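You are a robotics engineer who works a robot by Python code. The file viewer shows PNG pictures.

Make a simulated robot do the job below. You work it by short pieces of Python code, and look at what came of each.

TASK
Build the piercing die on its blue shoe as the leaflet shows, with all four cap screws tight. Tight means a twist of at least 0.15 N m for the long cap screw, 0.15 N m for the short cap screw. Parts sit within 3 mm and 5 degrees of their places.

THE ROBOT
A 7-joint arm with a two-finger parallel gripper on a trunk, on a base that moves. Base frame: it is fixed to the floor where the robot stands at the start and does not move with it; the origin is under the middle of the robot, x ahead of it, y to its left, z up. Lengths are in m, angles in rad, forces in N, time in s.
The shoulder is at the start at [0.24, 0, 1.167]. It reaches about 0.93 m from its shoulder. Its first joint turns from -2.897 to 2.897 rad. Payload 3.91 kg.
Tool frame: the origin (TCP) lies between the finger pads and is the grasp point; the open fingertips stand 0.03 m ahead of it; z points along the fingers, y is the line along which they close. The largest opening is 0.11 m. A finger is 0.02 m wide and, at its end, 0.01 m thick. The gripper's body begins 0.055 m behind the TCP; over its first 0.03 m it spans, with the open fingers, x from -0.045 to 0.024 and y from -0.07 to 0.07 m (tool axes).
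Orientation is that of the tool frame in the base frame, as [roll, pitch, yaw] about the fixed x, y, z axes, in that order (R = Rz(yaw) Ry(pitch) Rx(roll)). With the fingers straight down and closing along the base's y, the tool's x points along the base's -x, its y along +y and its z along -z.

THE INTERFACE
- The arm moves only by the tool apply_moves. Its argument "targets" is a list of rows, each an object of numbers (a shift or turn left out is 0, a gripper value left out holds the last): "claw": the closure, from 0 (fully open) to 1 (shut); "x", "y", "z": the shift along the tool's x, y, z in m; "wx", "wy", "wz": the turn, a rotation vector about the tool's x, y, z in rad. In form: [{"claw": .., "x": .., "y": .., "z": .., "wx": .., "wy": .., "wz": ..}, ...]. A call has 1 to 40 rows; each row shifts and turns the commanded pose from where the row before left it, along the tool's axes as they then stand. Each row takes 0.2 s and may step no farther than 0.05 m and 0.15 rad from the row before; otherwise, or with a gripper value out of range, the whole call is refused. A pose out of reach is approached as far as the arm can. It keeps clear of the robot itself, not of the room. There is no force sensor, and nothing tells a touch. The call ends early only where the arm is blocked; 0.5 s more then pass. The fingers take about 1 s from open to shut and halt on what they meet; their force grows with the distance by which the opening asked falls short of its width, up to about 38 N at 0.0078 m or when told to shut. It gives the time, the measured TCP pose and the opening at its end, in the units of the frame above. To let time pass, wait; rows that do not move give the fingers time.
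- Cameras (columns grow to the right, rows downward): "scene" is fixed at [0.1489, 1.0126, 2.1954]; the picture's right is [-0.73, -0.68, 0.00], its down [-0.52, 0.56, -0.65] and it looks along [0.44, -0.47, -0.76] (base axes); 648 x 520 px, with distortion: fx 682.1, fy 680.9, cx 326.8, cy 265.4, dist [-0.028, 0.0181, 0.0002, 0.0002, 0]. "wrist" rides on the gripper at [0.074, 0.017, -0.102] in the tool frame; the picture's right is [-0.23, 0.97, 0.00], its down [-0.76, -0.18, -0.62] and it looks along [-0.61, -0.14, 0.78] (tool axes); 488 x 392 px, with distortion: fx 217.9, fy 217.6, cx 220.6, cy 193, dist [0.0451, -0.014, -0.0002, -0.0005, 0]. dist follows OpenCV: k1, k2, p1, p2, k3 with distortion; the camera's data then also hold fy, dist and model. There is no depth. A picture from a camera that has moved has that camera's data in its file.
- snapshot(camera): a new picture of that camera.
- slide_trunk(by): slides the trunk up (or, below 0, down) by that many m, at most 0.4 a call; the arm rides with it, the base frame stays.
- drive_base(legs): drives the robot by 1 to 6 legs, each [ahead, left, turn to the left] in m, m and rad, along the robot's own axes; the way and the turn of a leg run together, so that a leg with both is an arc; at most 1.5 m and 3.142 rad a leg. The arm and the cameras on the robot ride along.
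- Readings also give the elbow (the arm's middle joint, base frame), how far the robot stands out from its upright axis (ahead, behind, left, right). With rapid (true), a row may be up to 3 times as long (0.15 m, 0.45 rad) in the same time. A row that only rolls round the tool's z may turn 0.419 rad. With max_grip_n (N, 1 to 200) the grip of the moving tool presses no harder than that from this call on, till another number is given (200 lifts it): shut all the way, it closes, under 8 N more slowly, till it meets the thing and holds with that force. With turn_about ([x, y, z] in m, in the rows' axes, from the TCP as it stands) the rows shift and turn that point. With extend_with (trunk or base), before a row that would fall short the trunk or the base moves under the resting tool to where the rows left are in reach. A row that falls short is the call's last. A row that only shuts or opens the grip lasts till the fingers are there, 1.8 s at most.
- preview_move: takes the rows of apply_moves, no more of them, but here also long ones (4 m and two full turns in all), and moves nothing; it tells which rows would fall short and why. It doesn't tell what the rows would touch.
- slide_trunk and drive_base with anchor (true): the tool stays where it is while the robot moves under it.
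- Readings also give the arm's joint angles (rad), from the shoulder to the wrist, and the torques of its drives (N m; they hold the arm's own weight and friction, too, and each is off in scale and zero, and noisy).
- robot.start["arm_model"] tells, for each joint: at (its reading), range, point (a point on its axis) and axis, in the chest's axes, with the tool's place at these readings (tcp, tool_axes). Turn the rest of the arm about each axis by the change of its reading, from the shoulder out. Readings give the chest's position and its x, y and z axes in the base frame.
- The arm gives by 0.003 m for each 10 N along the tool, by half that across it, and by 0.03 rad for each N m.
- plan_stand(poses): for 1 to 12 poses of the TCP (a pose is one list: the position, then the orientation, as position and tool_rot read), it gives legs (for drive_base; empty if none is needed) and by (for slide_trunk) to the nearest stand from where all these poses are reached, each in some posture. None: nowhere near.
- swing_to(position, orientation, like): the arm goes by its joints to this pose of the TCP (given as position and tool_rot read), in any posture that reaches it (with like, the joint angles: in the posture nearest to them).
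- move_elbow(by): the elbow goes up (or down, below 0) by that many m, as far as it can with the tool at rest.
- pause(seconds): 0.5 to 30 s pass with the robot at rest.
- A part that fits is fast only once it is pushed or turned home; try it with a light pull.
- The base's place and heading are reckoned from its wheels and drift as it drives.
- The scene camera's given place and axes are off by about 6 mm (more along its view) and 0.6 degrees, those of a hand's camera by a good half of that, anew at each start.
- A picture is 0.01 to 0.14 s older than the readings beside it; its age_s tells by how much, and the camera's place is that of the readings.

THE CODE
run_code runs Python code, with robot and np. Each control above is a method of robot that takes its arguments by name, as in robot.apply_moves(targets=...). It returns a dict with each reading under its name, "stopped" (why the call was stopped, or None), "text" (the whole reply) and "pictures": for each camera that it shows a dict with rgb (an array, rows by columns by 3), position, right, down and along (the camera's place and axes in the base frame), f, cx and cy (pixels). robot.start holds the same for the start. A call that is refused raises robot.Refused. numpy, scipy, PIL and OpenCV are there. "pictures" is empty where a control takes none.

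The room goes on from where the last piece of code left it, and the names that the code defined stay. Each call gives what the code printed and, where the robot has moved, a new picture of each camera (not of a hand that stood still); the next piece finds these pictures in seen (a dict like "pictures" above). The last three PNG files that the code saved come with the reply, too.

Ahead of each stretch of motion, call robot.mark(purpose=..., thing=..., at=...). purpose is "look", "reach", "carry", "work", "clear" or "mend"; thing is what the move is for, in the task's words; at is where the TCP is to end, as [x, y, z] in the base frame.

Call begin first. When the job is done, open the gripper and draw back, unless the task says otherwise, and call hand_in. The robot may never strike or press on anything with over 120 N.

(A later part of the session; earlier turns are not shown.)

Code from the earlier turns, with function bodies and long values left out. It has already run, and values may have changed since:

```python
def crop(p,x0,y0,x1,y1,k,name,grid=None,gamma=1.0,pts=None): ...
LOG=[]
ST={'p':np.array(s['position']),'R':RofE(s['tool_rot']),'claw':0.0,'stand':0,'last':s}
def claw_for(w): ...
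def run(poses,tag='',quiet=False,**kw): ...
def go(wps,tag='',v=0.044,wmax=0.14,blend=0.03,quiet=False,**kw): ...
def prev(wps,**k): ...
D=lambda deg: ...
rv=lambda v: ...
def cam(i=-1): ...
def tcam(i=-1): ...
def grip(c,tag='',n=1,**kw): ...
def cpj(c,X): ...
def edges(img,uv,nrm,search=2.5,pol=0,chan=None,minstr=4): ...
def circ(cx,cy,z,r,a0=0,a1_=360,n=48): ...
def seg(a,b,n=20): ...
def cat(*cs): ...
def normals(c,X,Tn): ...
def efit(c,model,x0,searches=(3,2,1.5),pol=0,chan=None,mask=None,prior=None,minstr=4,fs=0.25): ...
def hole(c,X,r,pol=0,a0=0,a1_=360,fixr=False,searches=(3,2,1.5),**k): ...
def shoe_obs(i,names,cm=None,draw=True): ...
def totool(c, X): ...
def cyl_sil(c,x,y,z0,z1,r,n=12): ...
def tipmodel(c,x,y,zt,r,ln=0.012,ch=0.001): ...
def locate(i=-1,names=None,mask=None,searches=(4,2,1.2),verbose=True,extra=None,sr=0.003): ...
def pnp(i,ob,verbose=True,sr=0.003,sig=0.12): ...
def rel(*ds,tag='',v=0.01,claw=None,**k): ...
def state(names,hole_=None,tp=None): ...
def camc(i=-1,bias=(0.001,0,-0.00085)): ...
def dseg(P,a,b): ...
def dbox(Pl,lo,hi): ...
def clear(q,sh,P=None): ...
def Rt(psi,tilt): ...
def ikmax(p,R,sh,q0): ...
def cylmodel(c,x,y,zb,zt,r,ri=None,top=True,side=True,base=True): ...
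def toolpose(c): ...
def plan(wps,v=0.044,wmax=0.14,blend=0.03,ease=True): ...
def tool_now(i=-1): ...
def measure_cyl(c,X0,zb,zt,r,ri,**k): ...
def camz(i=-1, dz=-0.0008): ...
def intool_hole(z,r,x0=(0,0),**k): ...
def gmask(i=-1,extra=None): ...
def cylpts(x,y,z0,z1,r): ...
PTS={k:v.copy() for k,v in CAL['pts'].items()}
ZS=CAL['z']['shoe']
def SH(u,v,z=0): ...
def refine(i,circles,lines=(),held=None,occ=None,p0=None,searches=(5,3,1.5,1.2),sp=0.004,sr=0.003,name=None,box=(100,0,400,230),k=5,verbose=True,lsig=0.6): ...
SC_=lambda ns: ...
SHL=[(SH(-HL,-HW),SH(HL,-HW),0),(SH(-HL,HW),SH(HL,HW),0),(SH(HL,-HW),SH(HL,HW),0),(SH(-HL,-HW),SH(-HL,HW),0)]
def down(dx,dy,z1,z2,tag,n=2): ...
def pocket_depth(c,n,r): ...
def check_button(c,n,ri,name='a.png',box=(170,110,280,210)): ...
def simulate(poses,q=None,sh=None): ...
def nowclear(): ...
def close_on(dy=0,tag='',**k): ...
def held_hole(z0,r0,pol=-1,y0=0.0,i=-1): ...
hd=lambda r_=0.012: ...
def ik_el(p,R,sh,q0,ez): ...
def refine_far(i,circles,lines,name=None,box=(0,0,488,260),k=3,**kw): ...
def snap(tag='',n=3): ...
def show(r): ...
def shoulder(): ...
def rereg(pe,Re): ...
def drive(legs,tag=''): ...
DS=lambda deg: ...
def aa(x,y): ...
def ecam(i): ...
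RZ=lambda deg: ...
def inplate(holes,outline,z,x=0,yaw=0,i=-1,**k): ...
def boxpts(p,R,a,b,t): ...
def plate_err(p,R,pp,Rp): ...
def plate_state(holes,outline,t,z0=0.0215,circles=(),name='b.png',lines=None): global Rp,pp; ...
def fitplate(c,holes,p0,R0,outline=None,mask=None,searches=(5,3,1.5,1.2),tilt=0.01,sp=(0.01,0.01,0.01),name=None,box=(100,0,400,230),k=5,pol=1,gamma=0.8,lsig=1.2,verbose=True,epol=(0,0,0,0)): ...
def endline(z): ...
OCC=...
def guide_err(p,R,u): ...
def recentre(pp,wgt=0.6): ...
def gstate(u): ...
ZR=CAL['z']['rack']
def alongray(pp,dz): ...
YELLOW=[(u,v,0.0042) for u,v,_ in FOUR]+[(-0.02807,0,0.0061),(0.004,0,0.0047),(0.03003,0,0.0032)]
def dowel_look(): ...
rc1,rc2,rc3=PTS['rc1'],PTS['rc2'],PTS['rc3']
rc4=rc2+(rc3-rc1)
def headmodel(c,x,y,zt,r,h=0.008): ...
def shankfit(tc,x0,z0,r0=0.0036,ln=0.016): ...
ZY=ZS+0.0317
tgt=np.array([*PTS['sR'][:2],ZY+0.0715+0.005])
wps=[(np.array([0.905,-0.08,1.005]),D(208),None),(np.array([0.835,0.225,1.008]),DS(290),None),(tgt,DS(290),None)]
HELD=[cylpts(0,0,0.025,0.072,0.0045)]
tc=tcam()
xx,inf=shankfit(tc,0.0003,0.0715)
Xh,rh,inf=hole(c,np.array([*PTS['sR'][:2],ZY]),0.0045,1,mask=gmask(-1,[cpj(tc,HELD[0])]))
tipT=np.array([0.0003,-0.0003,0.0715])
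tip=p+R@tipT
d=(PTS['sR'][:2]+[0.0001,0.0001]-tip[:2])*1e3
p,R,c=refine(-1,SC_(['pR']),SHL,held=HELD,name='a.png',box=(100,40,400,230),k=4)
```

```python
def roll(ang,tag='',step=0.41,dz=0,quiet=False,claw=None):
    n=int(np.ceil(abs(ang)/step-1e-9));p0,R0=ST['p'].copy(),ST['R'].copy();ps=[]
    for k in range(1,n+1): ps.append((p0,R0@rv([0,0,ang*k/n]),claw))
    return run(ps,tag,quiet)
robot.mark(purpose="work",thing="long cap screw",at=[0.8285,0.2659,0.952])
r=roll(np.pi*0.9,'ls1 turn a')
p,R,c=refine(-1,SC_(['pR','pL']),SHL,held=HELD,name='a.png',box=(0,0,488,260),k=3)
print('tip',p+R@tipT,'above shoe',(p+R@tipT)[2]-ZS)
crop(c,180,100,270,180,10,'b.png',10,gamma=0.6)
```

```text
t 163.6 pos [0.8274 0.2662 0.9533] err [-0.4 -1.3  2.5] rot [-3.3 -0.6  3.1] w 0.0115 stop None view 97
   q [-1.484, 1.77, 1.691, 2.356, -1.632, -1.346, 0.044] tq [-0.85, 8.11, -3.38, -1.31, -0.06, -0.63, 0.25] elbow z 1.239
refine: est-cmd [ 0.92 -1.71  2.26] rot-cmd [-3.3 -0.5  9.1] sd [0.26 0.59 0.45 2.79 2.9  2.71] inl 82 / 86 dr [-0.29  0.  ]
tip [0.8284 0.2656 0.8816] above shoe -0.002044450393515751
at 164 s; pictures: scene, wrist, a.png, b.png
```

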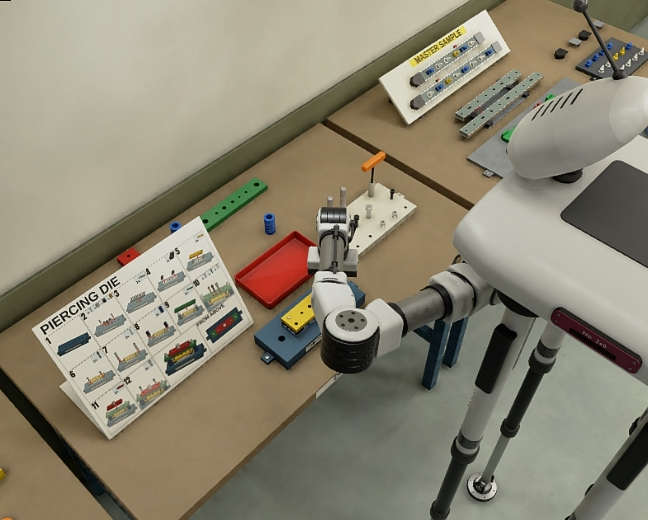

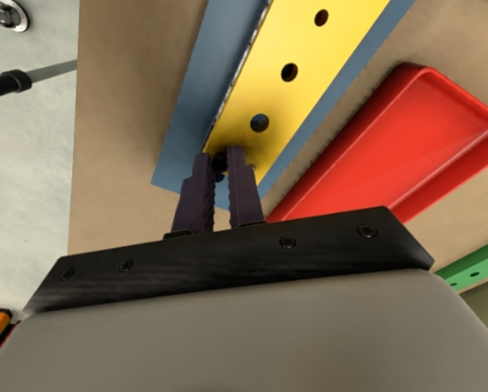

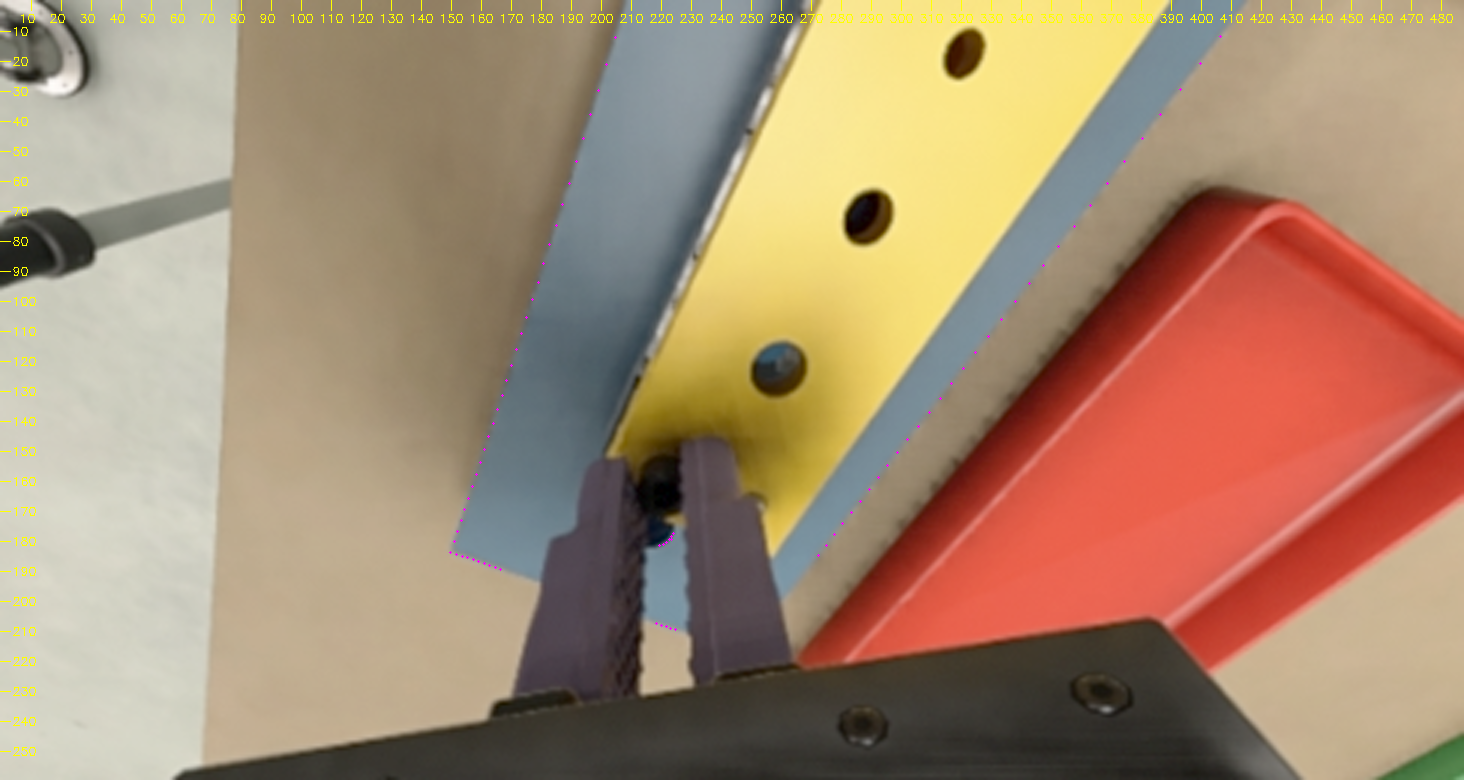

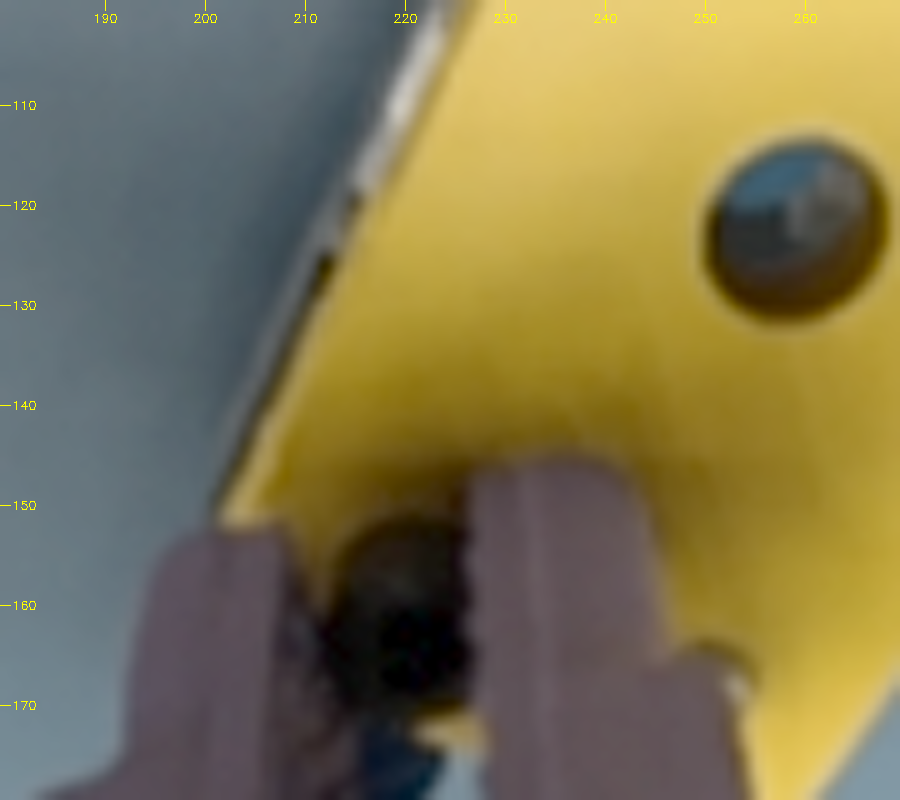

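```python
def screw_rows(ang,dz,step=0.41):
    # roll-only rows with small z rows in between
    n=int(np.ceil(abs(ang)/step-1e-9));p0,R0=ST['p'].copy(),ST['R'].copy();ps=[]
    return [(p0+[0,0,-dz],R0@rv([0,0,0.14*np.sign(ang)]),None)]+[(p0+[0,0,-dz],R0@rv([0,0,np.sign(ang)*0.14+(ang-np.sign(ang)*0.14)*k/n]),None) for k in range(1,n+1)]
YH=[(SH(u+0.0002,v+0.0002,0.0317),r_,1) for (u,v,r_) in YELLOW[4:]]
p,R,c=refine(-1,SC_(['pR','pL'])+YH,SHL,held=HELD,occ=OCC[:2])
r=run(screw_rows(2.8,0.0015),'ls1 turn b')
p,R,c=refine(-1,SC_(['pR','pL']),SHL,held=HELD,name='a.png',box=(0,0,488,260),k=3)
print('tip',p+R@tipT,'above shoe',(p+R@tipT)[2]-ZS)
crop(c,180,100,270,180,10,'b.png',10,gamma=0.6)
```

```text
refine: est-cmd [ 0.23 -1.18  2.19] rot-cmd [-4.9 -6.4  6.8] sd [0.14 0.1  0.15 2.14 2.55 1.17] inl 180 / 203 dr [-0.64  0.    0.12  0.    0.05]
t 165.8 pos [0.8275 0.2665 0.9532] err [-0.3 -1.   3.9] rot [0.  1.2 2.1] w 0.0115 stop None view 98
   q [-1.491, 1.717, 1.67, 2.356, -1.606, -1.396, 2.841] tq [-2.04, 7.23, -3.31, -0.95, 0.26, -0.53, 0.28] elbow z 1.2197
refine: est-cmd [ 0.59 -1.68  3.49] rot-cmd [-2.6  0.8  4.7] sd [0.21 0.12 0.28 1.75 2.83 1.13] inl 183 / 186 dr [-0.01  0.  ]
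tip [0.8288 0.2657 0.8813] above shoe -0.00231402561930516
at 166 s; pictures: scene, wrist, a.png, b.png
```

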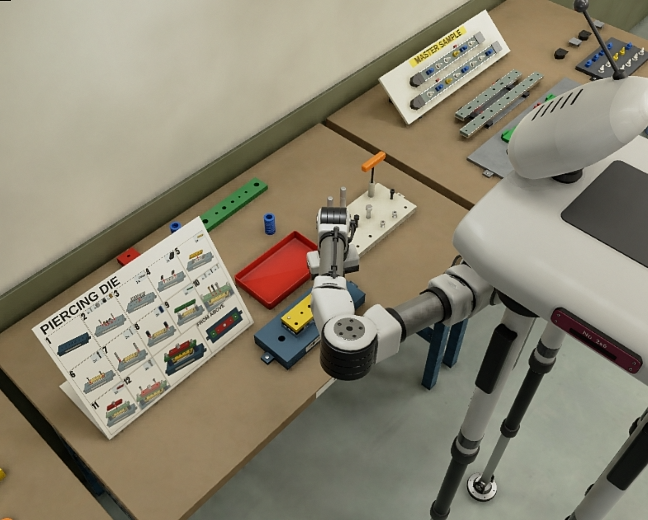

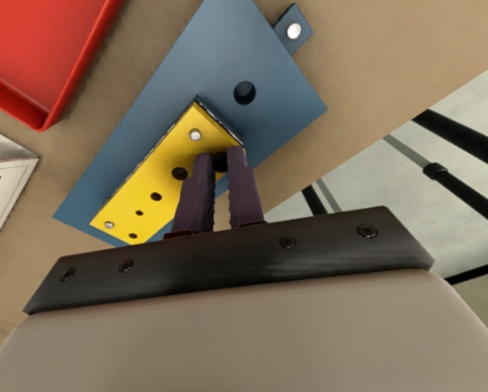

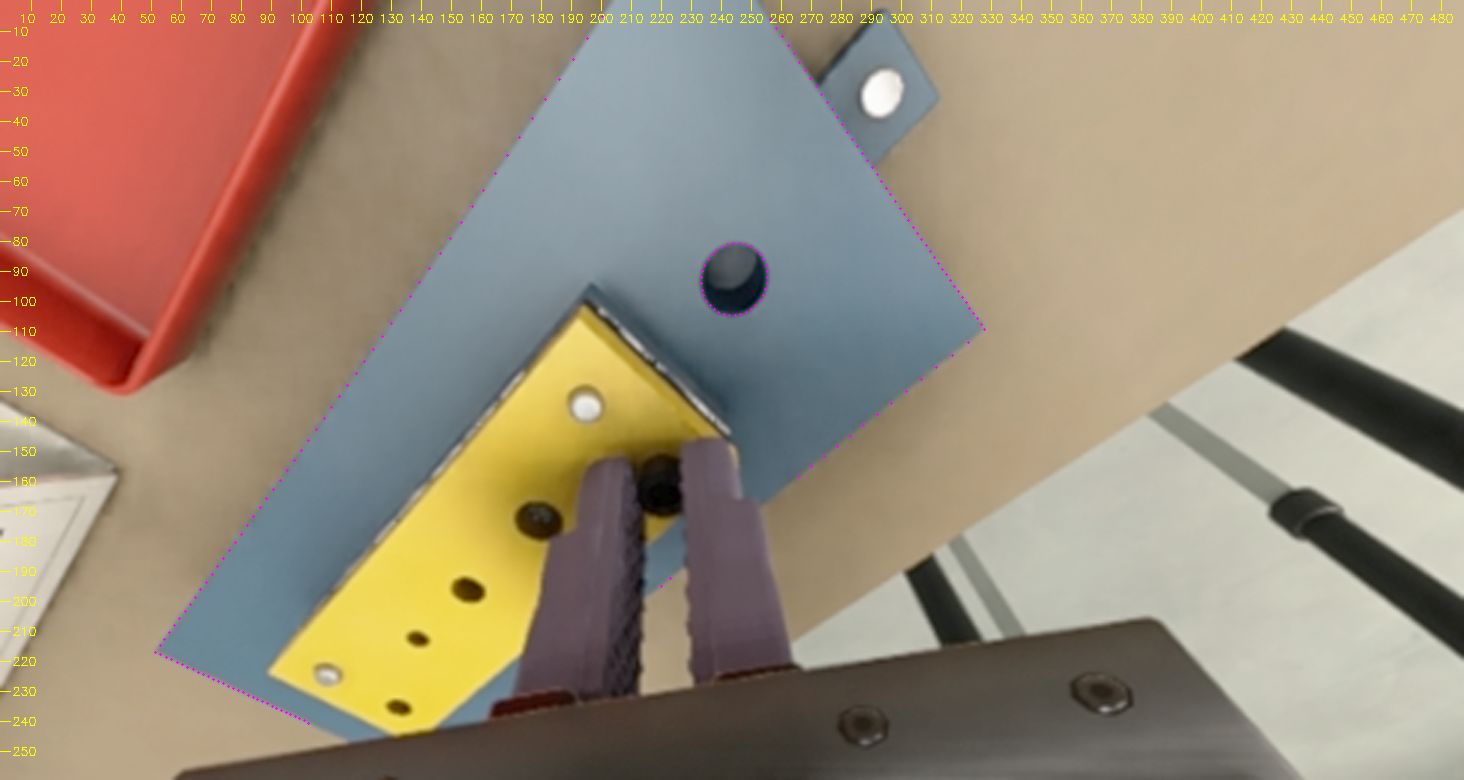

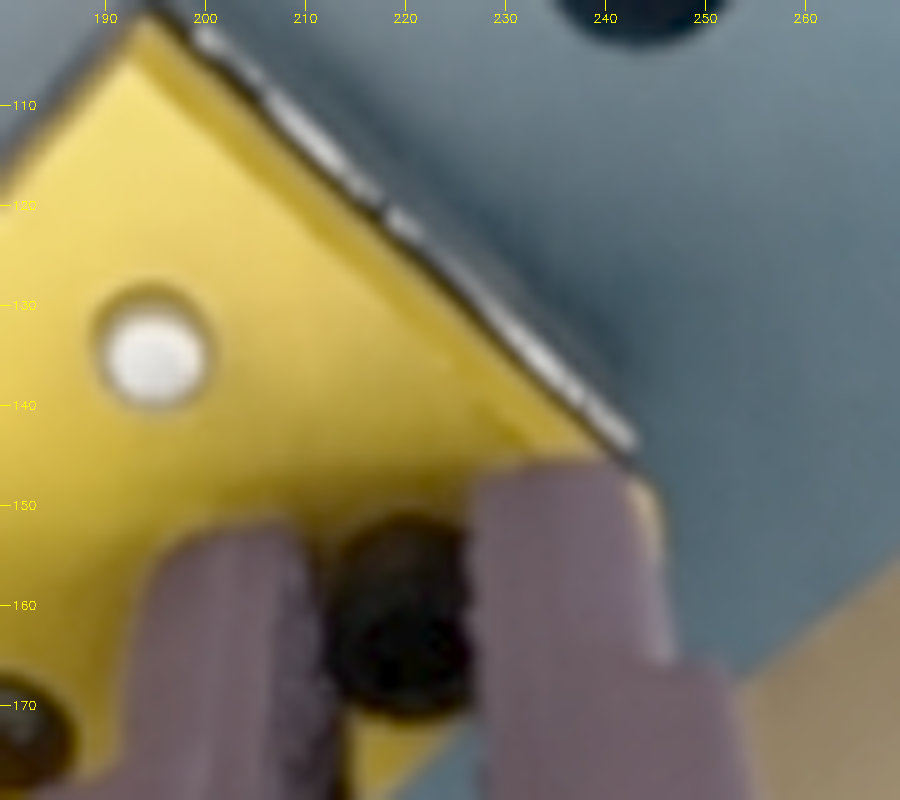

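```python
def back_rows(ang,dp,claw):
    p0,R0=ST['p'].copy(),ST['R'].copy();n=int(np.ceil((abs(ang)-0.14)/0.41));p1=p0+np.array(dp)
    return [(p0,R0,claw),(p1,R0@rv([0,0,-0.14]),None)]+[(p1,R0@rv([0,0,-0.14-(ang-0.14)*k/n]),None) for k in range(1,n+1)]
r=run(back_rows(5.65,[0,-0.0006,0.0015],claw_for(0.021)),'ls1 back1')
HELD2=[cylpts(0,0,0.025,0.040,0.007)]
p,R,c=refine(-1,SC_(['pR']),SHL,held=HELD2,name='a.png',box=(0,0,488,260),k=3)
def headz(c,X,z0,r=0.0063):
    a=np.degrees(np.arctan2(c['position'][1]-X[1],c['position'][0]-X[0]))
    xx,inf=efit(c,lambda y:circ(X[0],X[1],y[0],r,a+120,a+240,20),[z0],searches=(3,2,1.5));return xx[0],inf
z,inf=headz(c,PTS['sR'],0.9273);print('head top',z,z-ZY,inf['rms'],inf['n'])
crop(c,180,120,270,190,10,'b.png',10,gamma=0.6,pts=inf['uv'])
```

```text
t 169.7 pos [0.8274 0.2668 0.9529] err [-0.4 -0.1  2.1] rot [-1.   2.4  3.3] w 0.0213 stop None view 99
   q [-1.47, 1.874, 1.737, 2.356, -1.681, -1.243, -2.798] tq [-0.41, 7.5, -4.33, -2.15, 0.15, -0.09, 0.3] elbow z 1.2712
refine: est-cmd [ 0.34 -0.68  1.51] rot-cmd [-2.8  2.8  1.8] sd [0.22 0.25 0.33 3.53 2.85 1.69] inl 129 / 153 dr [0.03]
head top 0.9271240424135847 0.011826998017908319 0.07016726294029238 20
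at 170 s; pictures: scene, wrist, a.png, b.png
```

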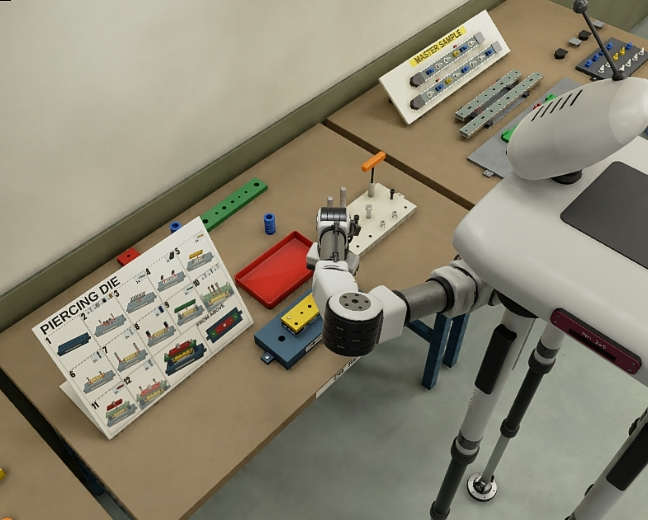

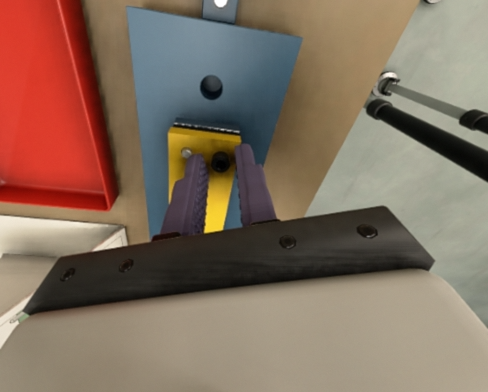

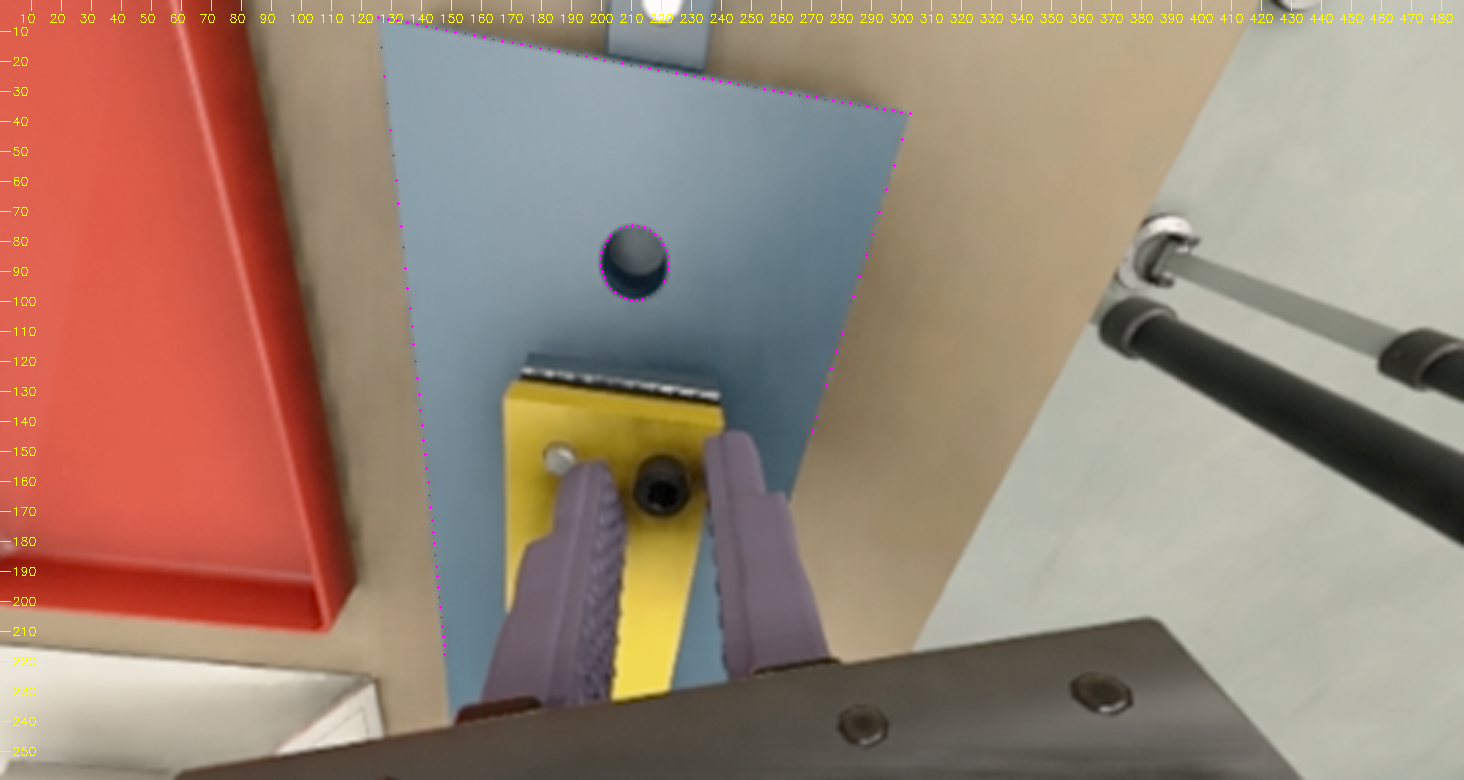

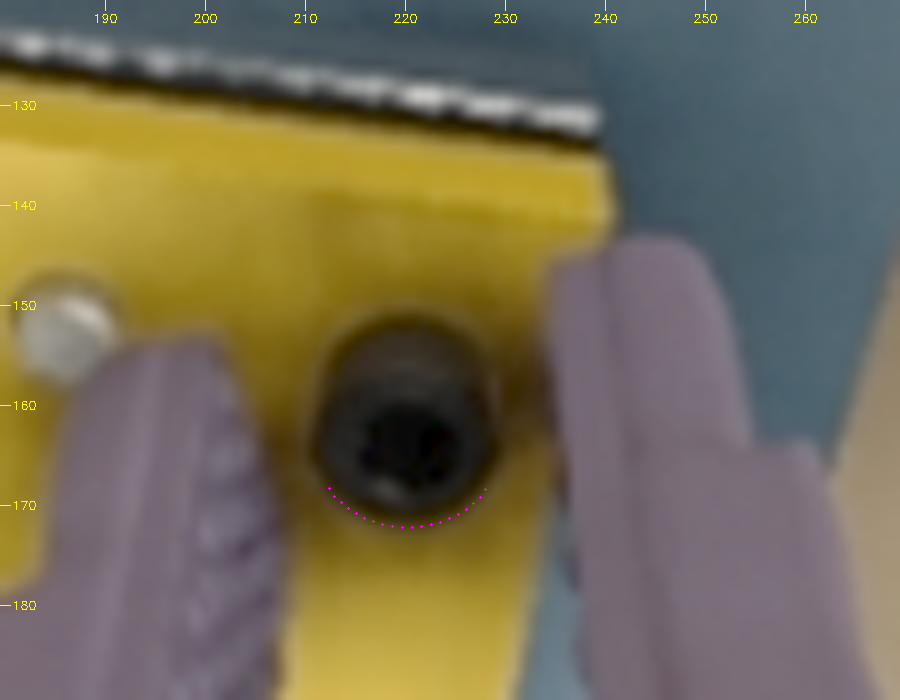

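```python
def stroke(ang,dz,tag):
    p0,R0=ST['p'].copy(),ST['R'].copy()
    ps=[(p0,R0,1.0)]+screw_rows(ang,dz)
    return run(ps,tag)
r=stroke(5.65,0.0015,'ls1 stroke2')
p,R,c=refine(-1,SC_(['pR','pL']),SHL,held=HELD2)
print(p)
```

```text
t 173.8 pos [0.8283 0.2671 0.9514] err [0.5 0.2 2.1] rot [-0.3  2.5 -0.9] w 0.0119 stop None view 100
   q [-1.487, 1.723, 1.672, 2.356, -1.609, -1.395, 2.843] tq [0.43, 7.03, -4.3, -0.91, 0.07, -0.18, 0.26] elbow z 1.2202
refine: est-cmd [ 0.45 -0.98  1.85] rot-cmd [-2.   2.1 11.6] sd [0.21 0.11 0.27 1.66 2.83 1.15] inl 182 / 185 dr [-0.02  0.  ]
[0.8283 0.2659 0.9511]
at 174 s; pictures: scene, wrist
```

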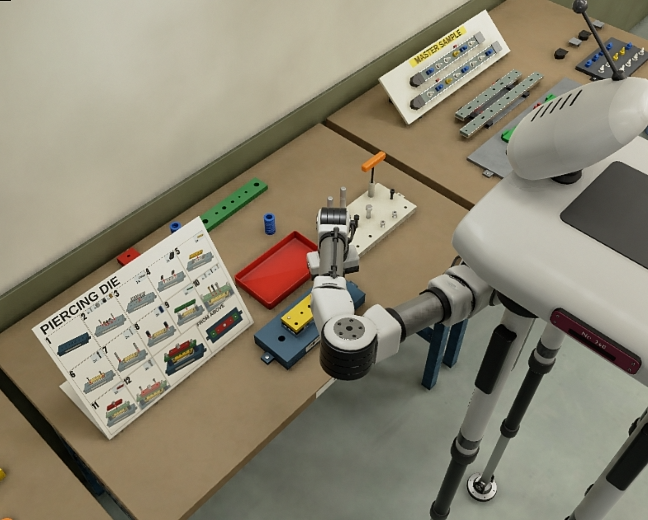

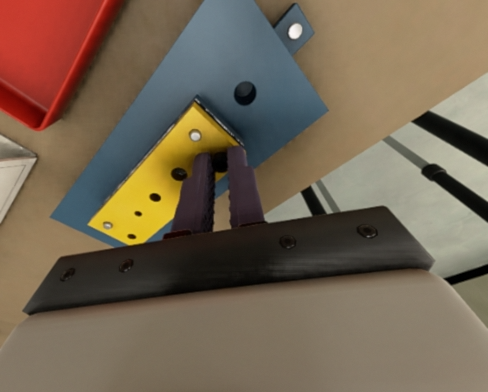

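```python
r=run(back_rows(5.65,[0,0,0.0006],claw_for(0.021)),'ls1 back2',quiet=True)
p,R,c=refine(-1,SC_(['pR']),SHL,held=HELD2)
z,inf=headz(c,PTS['sR'],0.926);print('tool z',p[2],'head top',z-ZY,inf['rms'],inf['n'])
r=stroke(5.65,0.0013,'ls1 stroke3')
p,R,c=refine(-1,SC_(['pR','pL']),SHL,held=HELD2);print(p)
r=run(back_rows(5.65,[0,0,0.0011],claw_for(0.021)),'ls1 back3',quiet=True)
p,R,c=refine(-1,SC_(['pR']),SHL,held=HELD2)
z,inf=headz(c,PTS['sR'],0.925);print('tool z',p[2],'head top',z-ZY,inf['rms'],inf['n'])
crop(c,180,120,270,190,10,'b.png',10,gamma=0.6,pts=inf['uv'])
```

```text
refine: est-cmd [ 0.54 -0.7   1.34] rot-cmd [-3.5  3.3  1.3] sd [0.22 0.23 0.32 3.17 2.85 1.8 ] inl 136 / 153 dr [0.03]
tool z 0.9512404054463532 head top 0.010850897452304498 0.14309712584672732 19
t 182.0 pos [0.8283 0.2671 0.9515] err [0.5 0.2 2.9] rot [-4.6 -0.7  7.1] w 0.0119 stop None view 102
   q [-1.492, 1.723, 1.677, 2.358, -1.606, -1.384, 2.838] tq [-2.34, 7.61, -3.59, -0.71, 0.03, -0.62, 0.2] elbow z 1.218
refine: est-cmd [ 0.48 -0.94  2.74] rot-cmd [-5.9 -1.5 25.3] sd [0.21 0.11 0.27 1.64 2.89 1.14] inl 185 / 188 dr [0.01 0.  ]
[0.8283 0.266  0.9513]
refine: est-cmd [-0.16 -0.41  0.88] rot-cmd [-1.4  3.5 -0.6] sd [0.22 0.23 0.32 3.26 2.92 1.87] inl 128 / 154 dr [0.03]
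tool z 0.9505761798920208 head top 0.00962733367313251 0.11237321324045987 20
at 186 s; pictures: scene, wrist, b.png
```

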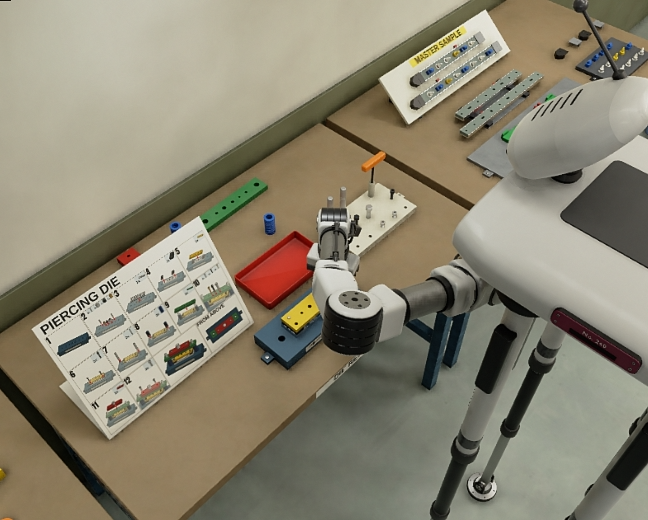

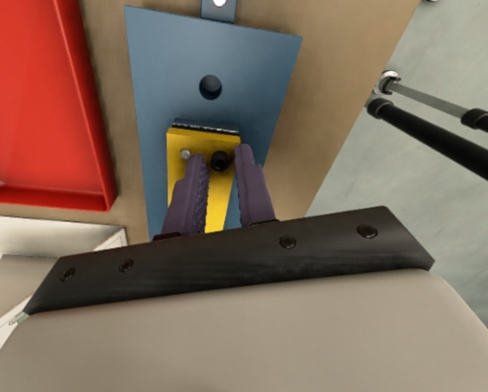

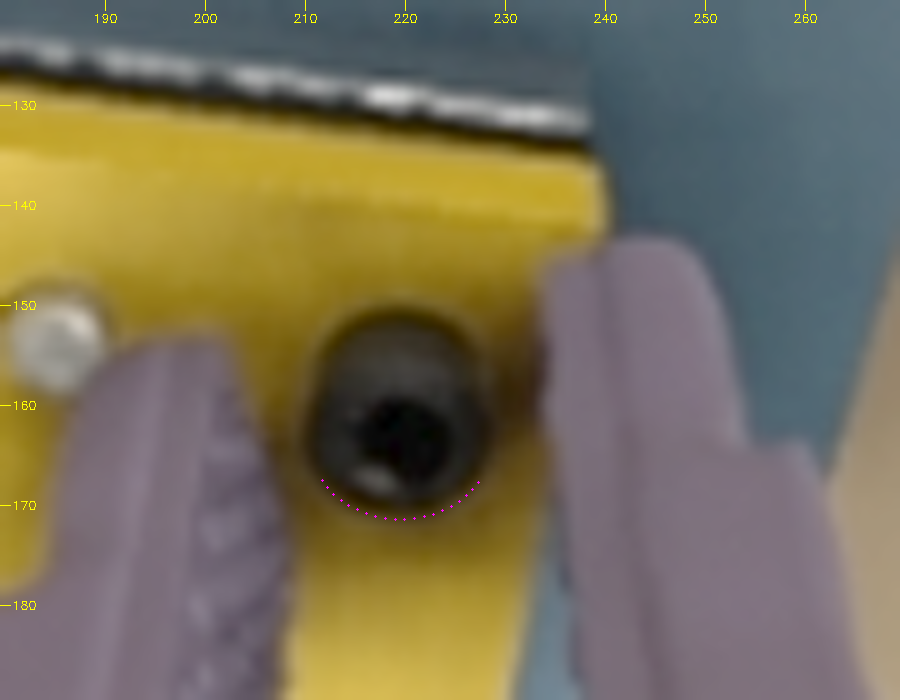

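```python
def headfit(c,X,z0,r=0.0063,h=0.008):
    a=np.degrees(np.arctan2(c['position'][1]-X[1],c['position'][0]-X[0]))
    def m(y):
        ls,a_,b=cyl_sil(c,X[0]+y[3],X[1]+y[4],y[1]+0.002,y[0]-0.001,y[2],5)
        return cat(circ(X[0]+y[3],X[1]+y[4],y[0],y[2],a+100,a+260,24),circ(X[0]+y[3],X[1]+y[4],y[1],y[2],a-75,a+75,24),*ls)
    xx,inf=efit(c,m,[z0,z0-h,r,0,0],searches=(3,2,1.5),prior=lambda y:[y[3]/0.0003*0.3,y[4]/0.0003*0.3]);return xx,inf
for i in (99,101,103):
    xx,inf=headfit(ecam(i),PTS['sR'],0.926);print(i,((xx-[ZY,ZY,0,0,0])*1e3).round(2),inf['rms'],inf['n'],inf['N'])
for i in range(96,104): print(i,LOG[i]['tag'],LOG[i]['q'],LOG[i]['w'])
crop(ecam(103),200,140,240,180,20,'b.png',10,gamma=0.5,pts=inf['uv'])
crop(ecam(102),170,110,270,190,10,'a.png',10,gamma=0.6)
```

```text
99 [12.    3.81  6.22  0.08  0.01] 0.16540270519228226 53 58
101 [10.93  2.85  6.26  0.06  0.01] 0.1430184589616454 54 58
103 [9.49 2.07 6.4  0.11 0.01] 0.1283040548559631 54 58
96 ls1 in2 [-1.471  1.868  1.728  2.356 -1.679 -1.253 -2.77 ] 0.0117
97 ls1 turn a [-1.484  1.77   1.691  2.356 -1.632 -1.346  0.044] 0.0115
98 ls1 turn b [-1.491  1.717  1.67   2.356 -1.606 -1.396  2.841] 0.0115
99 ls1 back1 [-1.47   1.874  1.737  2.356 -1.681 -1.243 -2.798] 0.0213
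100 ls1 stroke2 [-1.487  1.723  1.672  2.356 -1.609 -1.395  2.843] 0.0119
101 ls1 back2 [-1.466  1.874  1.744  2.356 -1.676 -1.237 -2.8  ] 0.0206
102 ls1 stroke3 [-1.492  1.723  1.677  2.358 -1.606 -1.384  2.838] 0.0119
103 ls1 back3 [-1.466  1.881  1.749  2.358 -1.674 -1.232 -2.801] 0.0205
at 186 s; pictures: b.png, a.png
```

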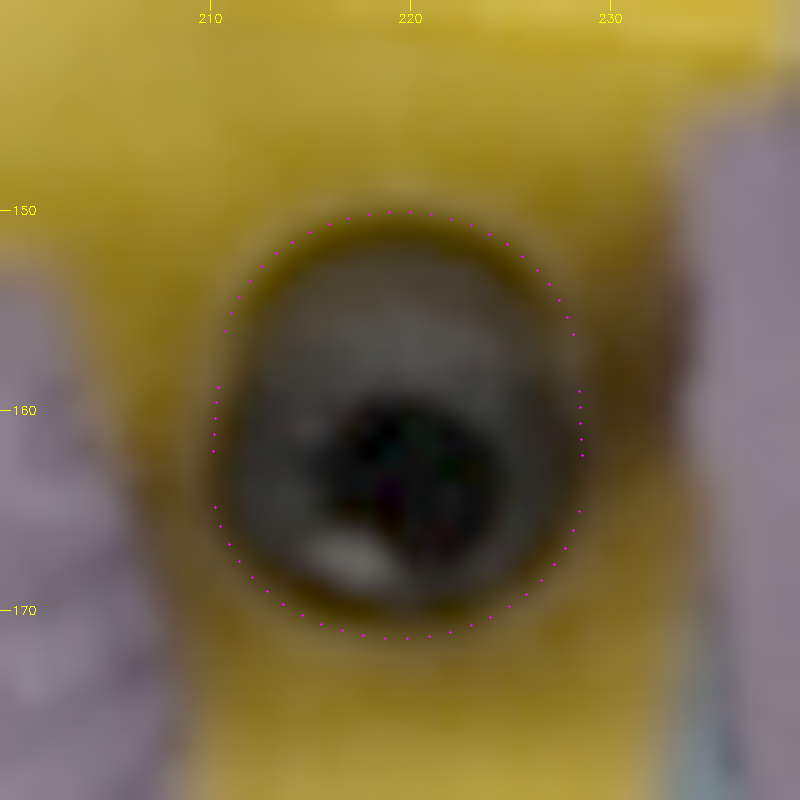

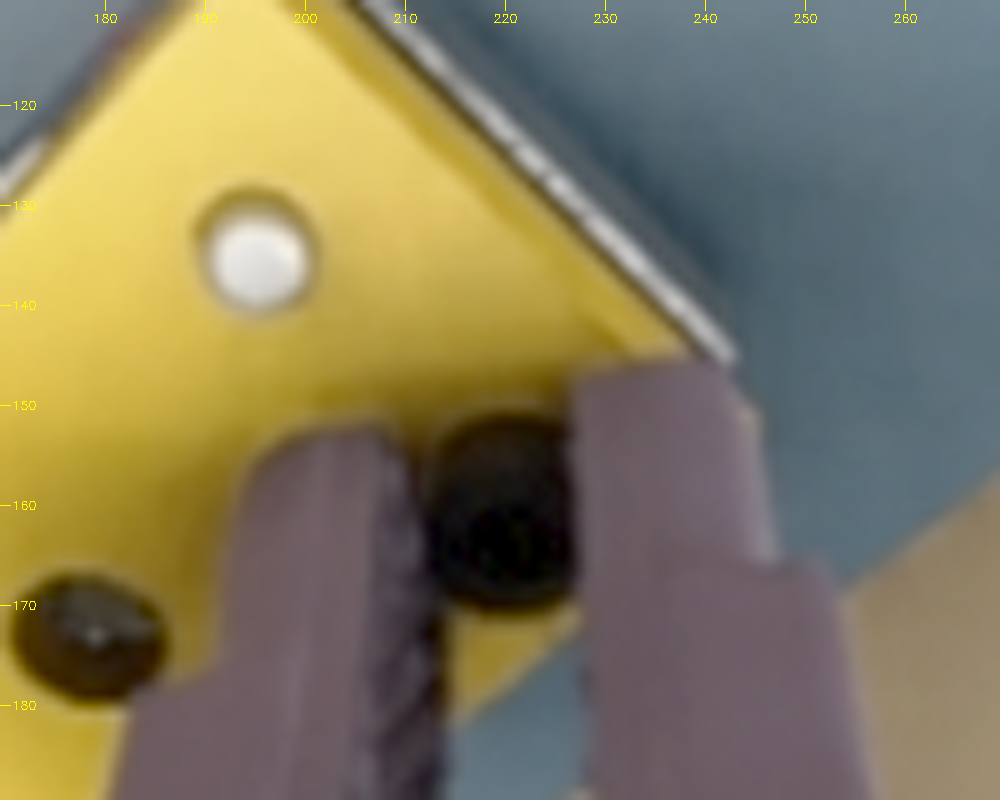

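```python
r=stroke(5.65,0.0009,'ls1 stroke4')
p,R,c=refine(-1,SC_(['pR','pL']),SHL,held=HELD2);print(p)
print([robot.snapshot(camera='wrist')['joint torques'][6] for i in range(6)] if 'joint torques' in robot.snapshot(camera='wrist') else 'no tq')
crop(c,170,110,270,190,10,'a.png',10,gamma=0.6)
```

```text
t 190.2 pos [0.8277 0.2665 0.9499] err [-0.1 -0.4  1.1] rot [2.4 0.9 0.1] w 0.0105 stop None view 104
   q [-1.489, 1.733, 1.676, 2.36, -1.611, -1.386, 2.84] tq [0.4, 7.66, -4.49, 0.63, -0.77, -0.21, 0.22] elbow z 1.2241
refine: est-cmd [-0.09 -0.79  1.3 ] rot-cmd [ 0.8  0.3 11.3] sd [0.21 0.11 0.27 1.66 2.86 1.15] inl 181 / 184 dr [-0.  0.]
[0.8277 0.2661 0.9501]
no tq
at 190 s; pictures: scene, wrist, a.png
```

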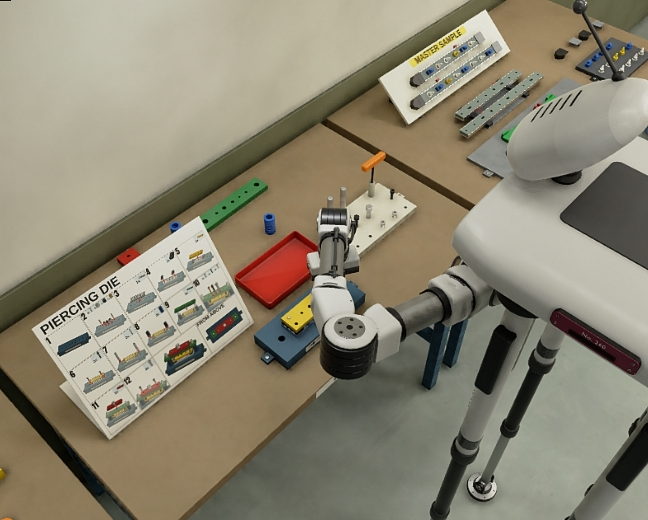

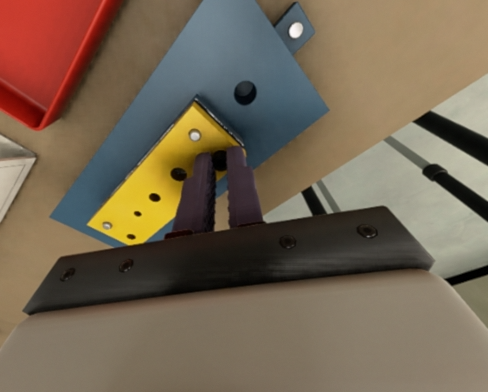

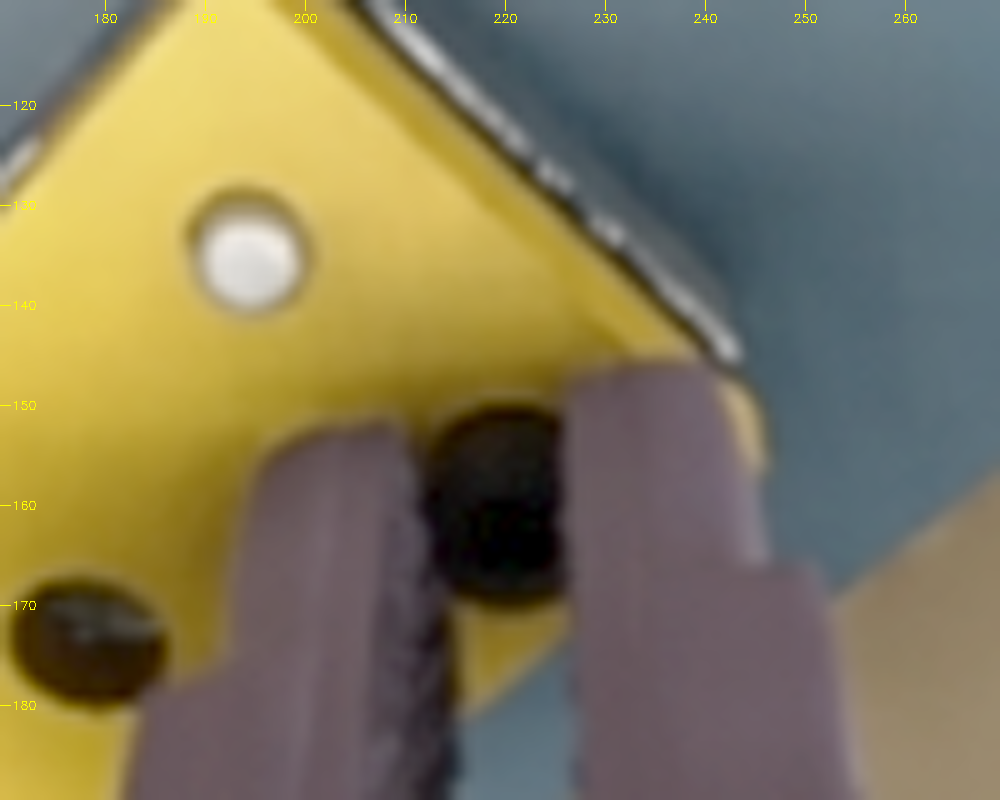

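```python
robot.mark(purpose="clear",thing="long cap screw",at=[0.828,0.266,0.98])
p0=ST['p'].copy()
r=run([(p0,ST['R'],claw_for(0.021)),(p0+[0,0,0.006],ST['R'],None),(p0+[0,0,0.02],ST['R'],None)],'ls1 left')
p,R,c=refine(-1,SC_(['pR','pL']),SHL,held=HELD2)
xx,inf=headfit(c,PTS['sR'],0.924);print(((xx-[ZY,ZY,0,0,0])*1e3).round(2),inf['rms'],inf['n'],inf['N'])
crop(c,195,125,245,175,18,'a.png',10,gamma=0.5,pts=inf['uv'])
psi=lambda R:np.degrees(np.arctan2(R[1,0],R[0,0]))%360
print(psi(ST['R']))
tg=np.array([0.9627,-0.1211,0.985])
wps=[(np.array([0.84,0.23,1.03]),None,claw_for(0.032)),(np.array([0.95,-0.10,1.05]),D(-5),None),(tg+[0,0,0.04],D(-5),None),(tg,D(-5),None)]
q=simulate(plan(wps));prev(wps)
```

```text
t 191.6 pos [0.8272 0.2661 0.971 ] err [-0.6 -0.8  2.2] rot [ 3.  -1.9  0.1] w 0.0213 stop None view 105
   q [-1.499, 1.752, 1.618, 2.361, -1.665, -1.412, 2.85] tq [-0.07, 7.61, -4.5, -1.96, 0.12, -0.19, 0.28] elbow z 1.231
refine: est-cmd [-0.58 -1.04  1.36] rot-cmd [ 1.3 -2.2  1.9] sd [0.26 0.15 0.32 1.77 2.78 1.16] inl 200 / 203 dr [-0.  0.]
[ 8.47  1.11  6.32 -0.04 -0.04] 0.10039356309365116 58 58
328.00230447819035
sim q [-0.26  1.83  1.76  1.66 -1.82 -1.37  1.88] elbow [0.852 0.217 1.254] min clear [0.287 0.276 0.274 0.254 0.184 0.242] err 0.0
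13 every row is in reach
at 192 s; pictures: scene, wrist, a.png
```

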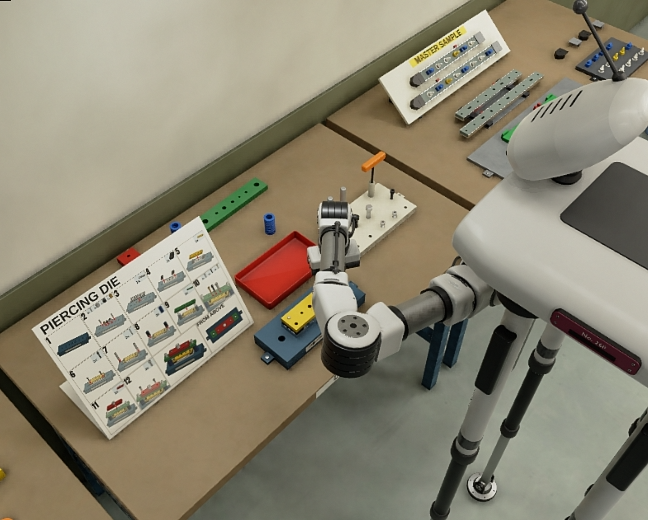

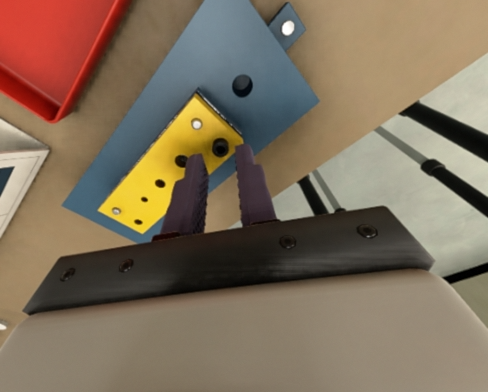

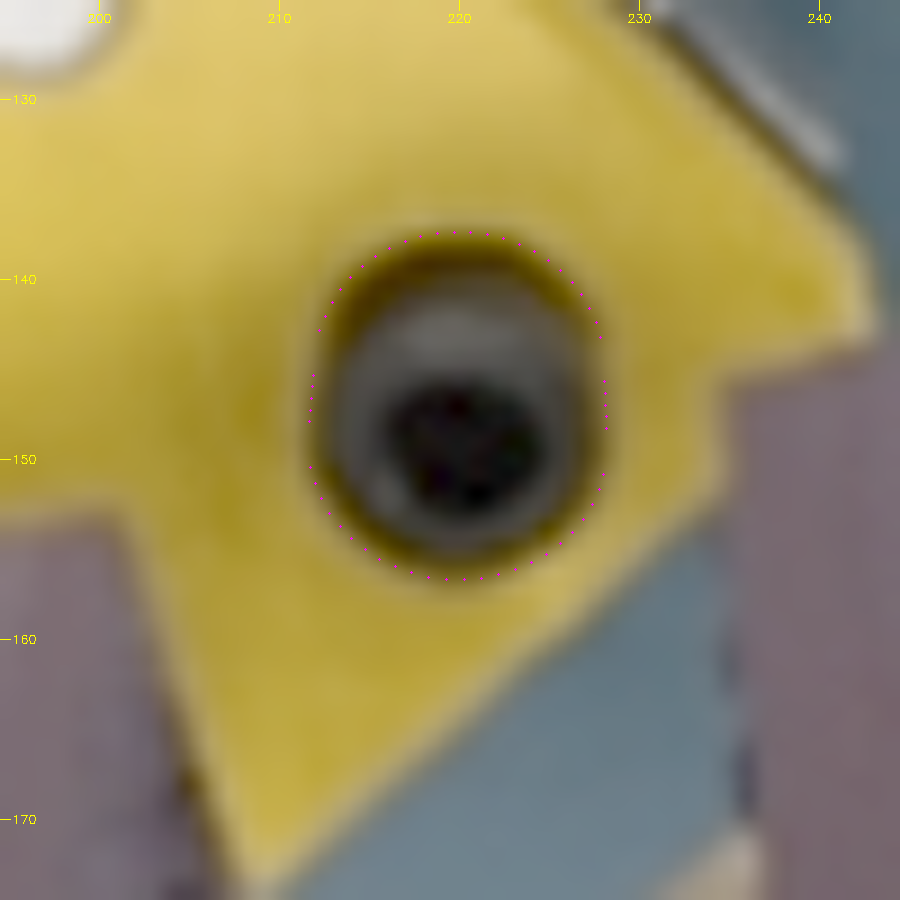

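```python
robot.mark(purpose="reach",thing="long cap screw",at=[0.9637,-0.1231,0.925])
r=go(wps,'ls2 hover')
c=cam()
crop(c,0,0,488,392,2,'a.png',50,gamma=0.7,pts=cpj(c,np.r_[circ(0.9637,-0.1231,0.9005,0.0063)[0],circ(0.914,-0.1234,ZR,0.0044)[0],seg(rc1,rc2)[0],seg(rc2,rc4)[0],seg(rc4,rc3)[0]]))
```

```text
t 194.7 pos [ 0.9629 -0.1231  0.9862] err [ 0.2 -2.   1.2] rot [3.9 3.7 1.9] w 0.0326 stop None view 106
   q [-0.264, 1.784, 1.714, 1.653, -1.778, -1.419, 1.868] tq [-0.86, 11.6, -6.03, -2.11, 0.19, -0.12, 0.17] elbow z 1.2434
at 195 s; pictures: scene, wrist, a.png
```

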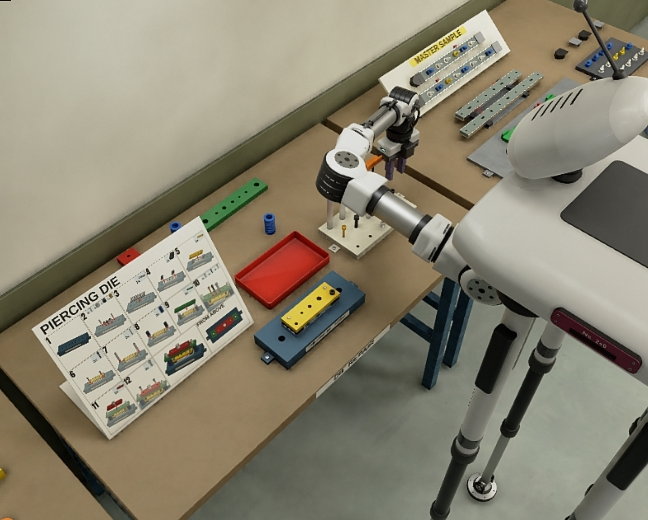

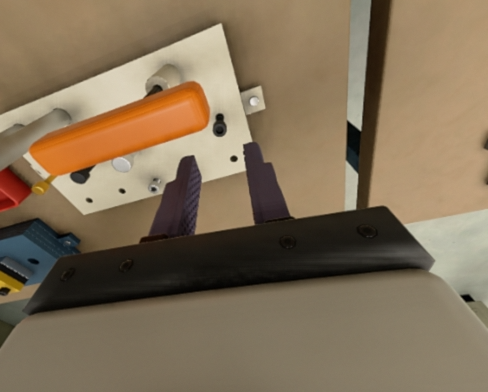

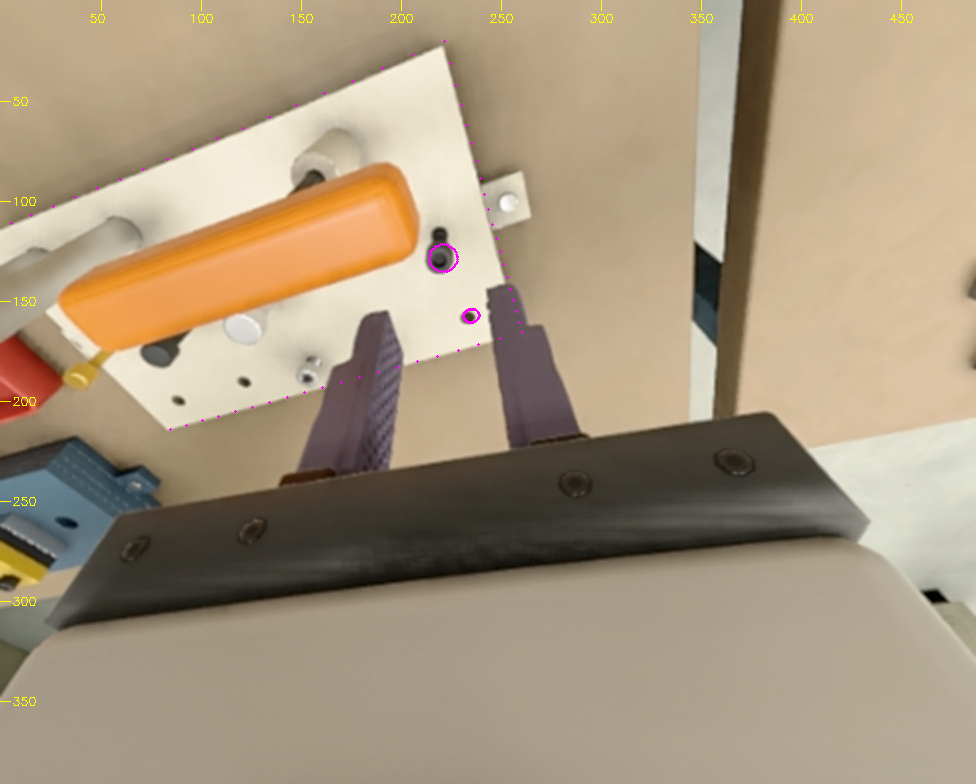

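```python
LS1=np.array([0.914,-0.1234,ZR])
RKC=[(PTS['d1b'],0.0044,1),(PTS['d2b'],0.0044,1),(LS1,0.0044,1)]
RKL=[(rc1,rc2,0),(rc2,rc2+(rc4-rc2)*0.95,0),(rc1,rc1+(rc3-rc1)*0.5,0)]
HND=lambda:np.array([(x,y,z) for x in (1.003,1.024) for y in (-0.134,-0.048) for z in (0.984,1.005)])
p,R,c=refine(-1,RKC,RKL,occ=[HND],name='a.png',box=(0,0,300,240),k=4)
print(p)
X0=(0.9637,-0.1231);a=np.degrees(np.arctan2(c['position'][1]-X0[1],c['position'][0]-X0[0]))
Xh,rh,inf=hole(c,np.array([*X0,ZR]),0.0044,1,a-100,a+100,searches=(3,2,1.5));print('hole',Xh,rh,inf['rms'],inf['n'])
xx,inf=efit(c,lambda y:headmodel(c,y[0],y[1],0.9005,y[2]),[*X0,0.0063],searches=(3,1.5,1));print(xx,inf['rms'],inf['n'])
crop(c,10,50,230,190,5,'b.png',10,gamma=0.8,pts=cpj(c,np.r_[seg((1.005,-0.131,1.003),(1.005,-0.05,1.003))[0],seg((1.022,-0.131,1.003),(1.022,-0.05,1.003))[0],seg((1.022,-0.131,0.986),(1.022,-0.05,0.986))[0]]))
```

```text
refine: est-cmd [ 1.43 -3.82  1.74] rot-cmd [2.9 3.3 5.5] sd [0.47 0.28 0.56 2.35 2.95 1.46] inl 205 / 228 dr [-0.34 -0.45 -0.22]
[ 0.9641 -0.1249  0.9867]
hole [ 0.9643 -0.1228  0.8689] 0.004161519762844907 0.04868517749817952 48
[ 0.964  -0.123   0.0063] 0.1303980812887484 44
at 195 s; pictures: a.png, b.png
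```

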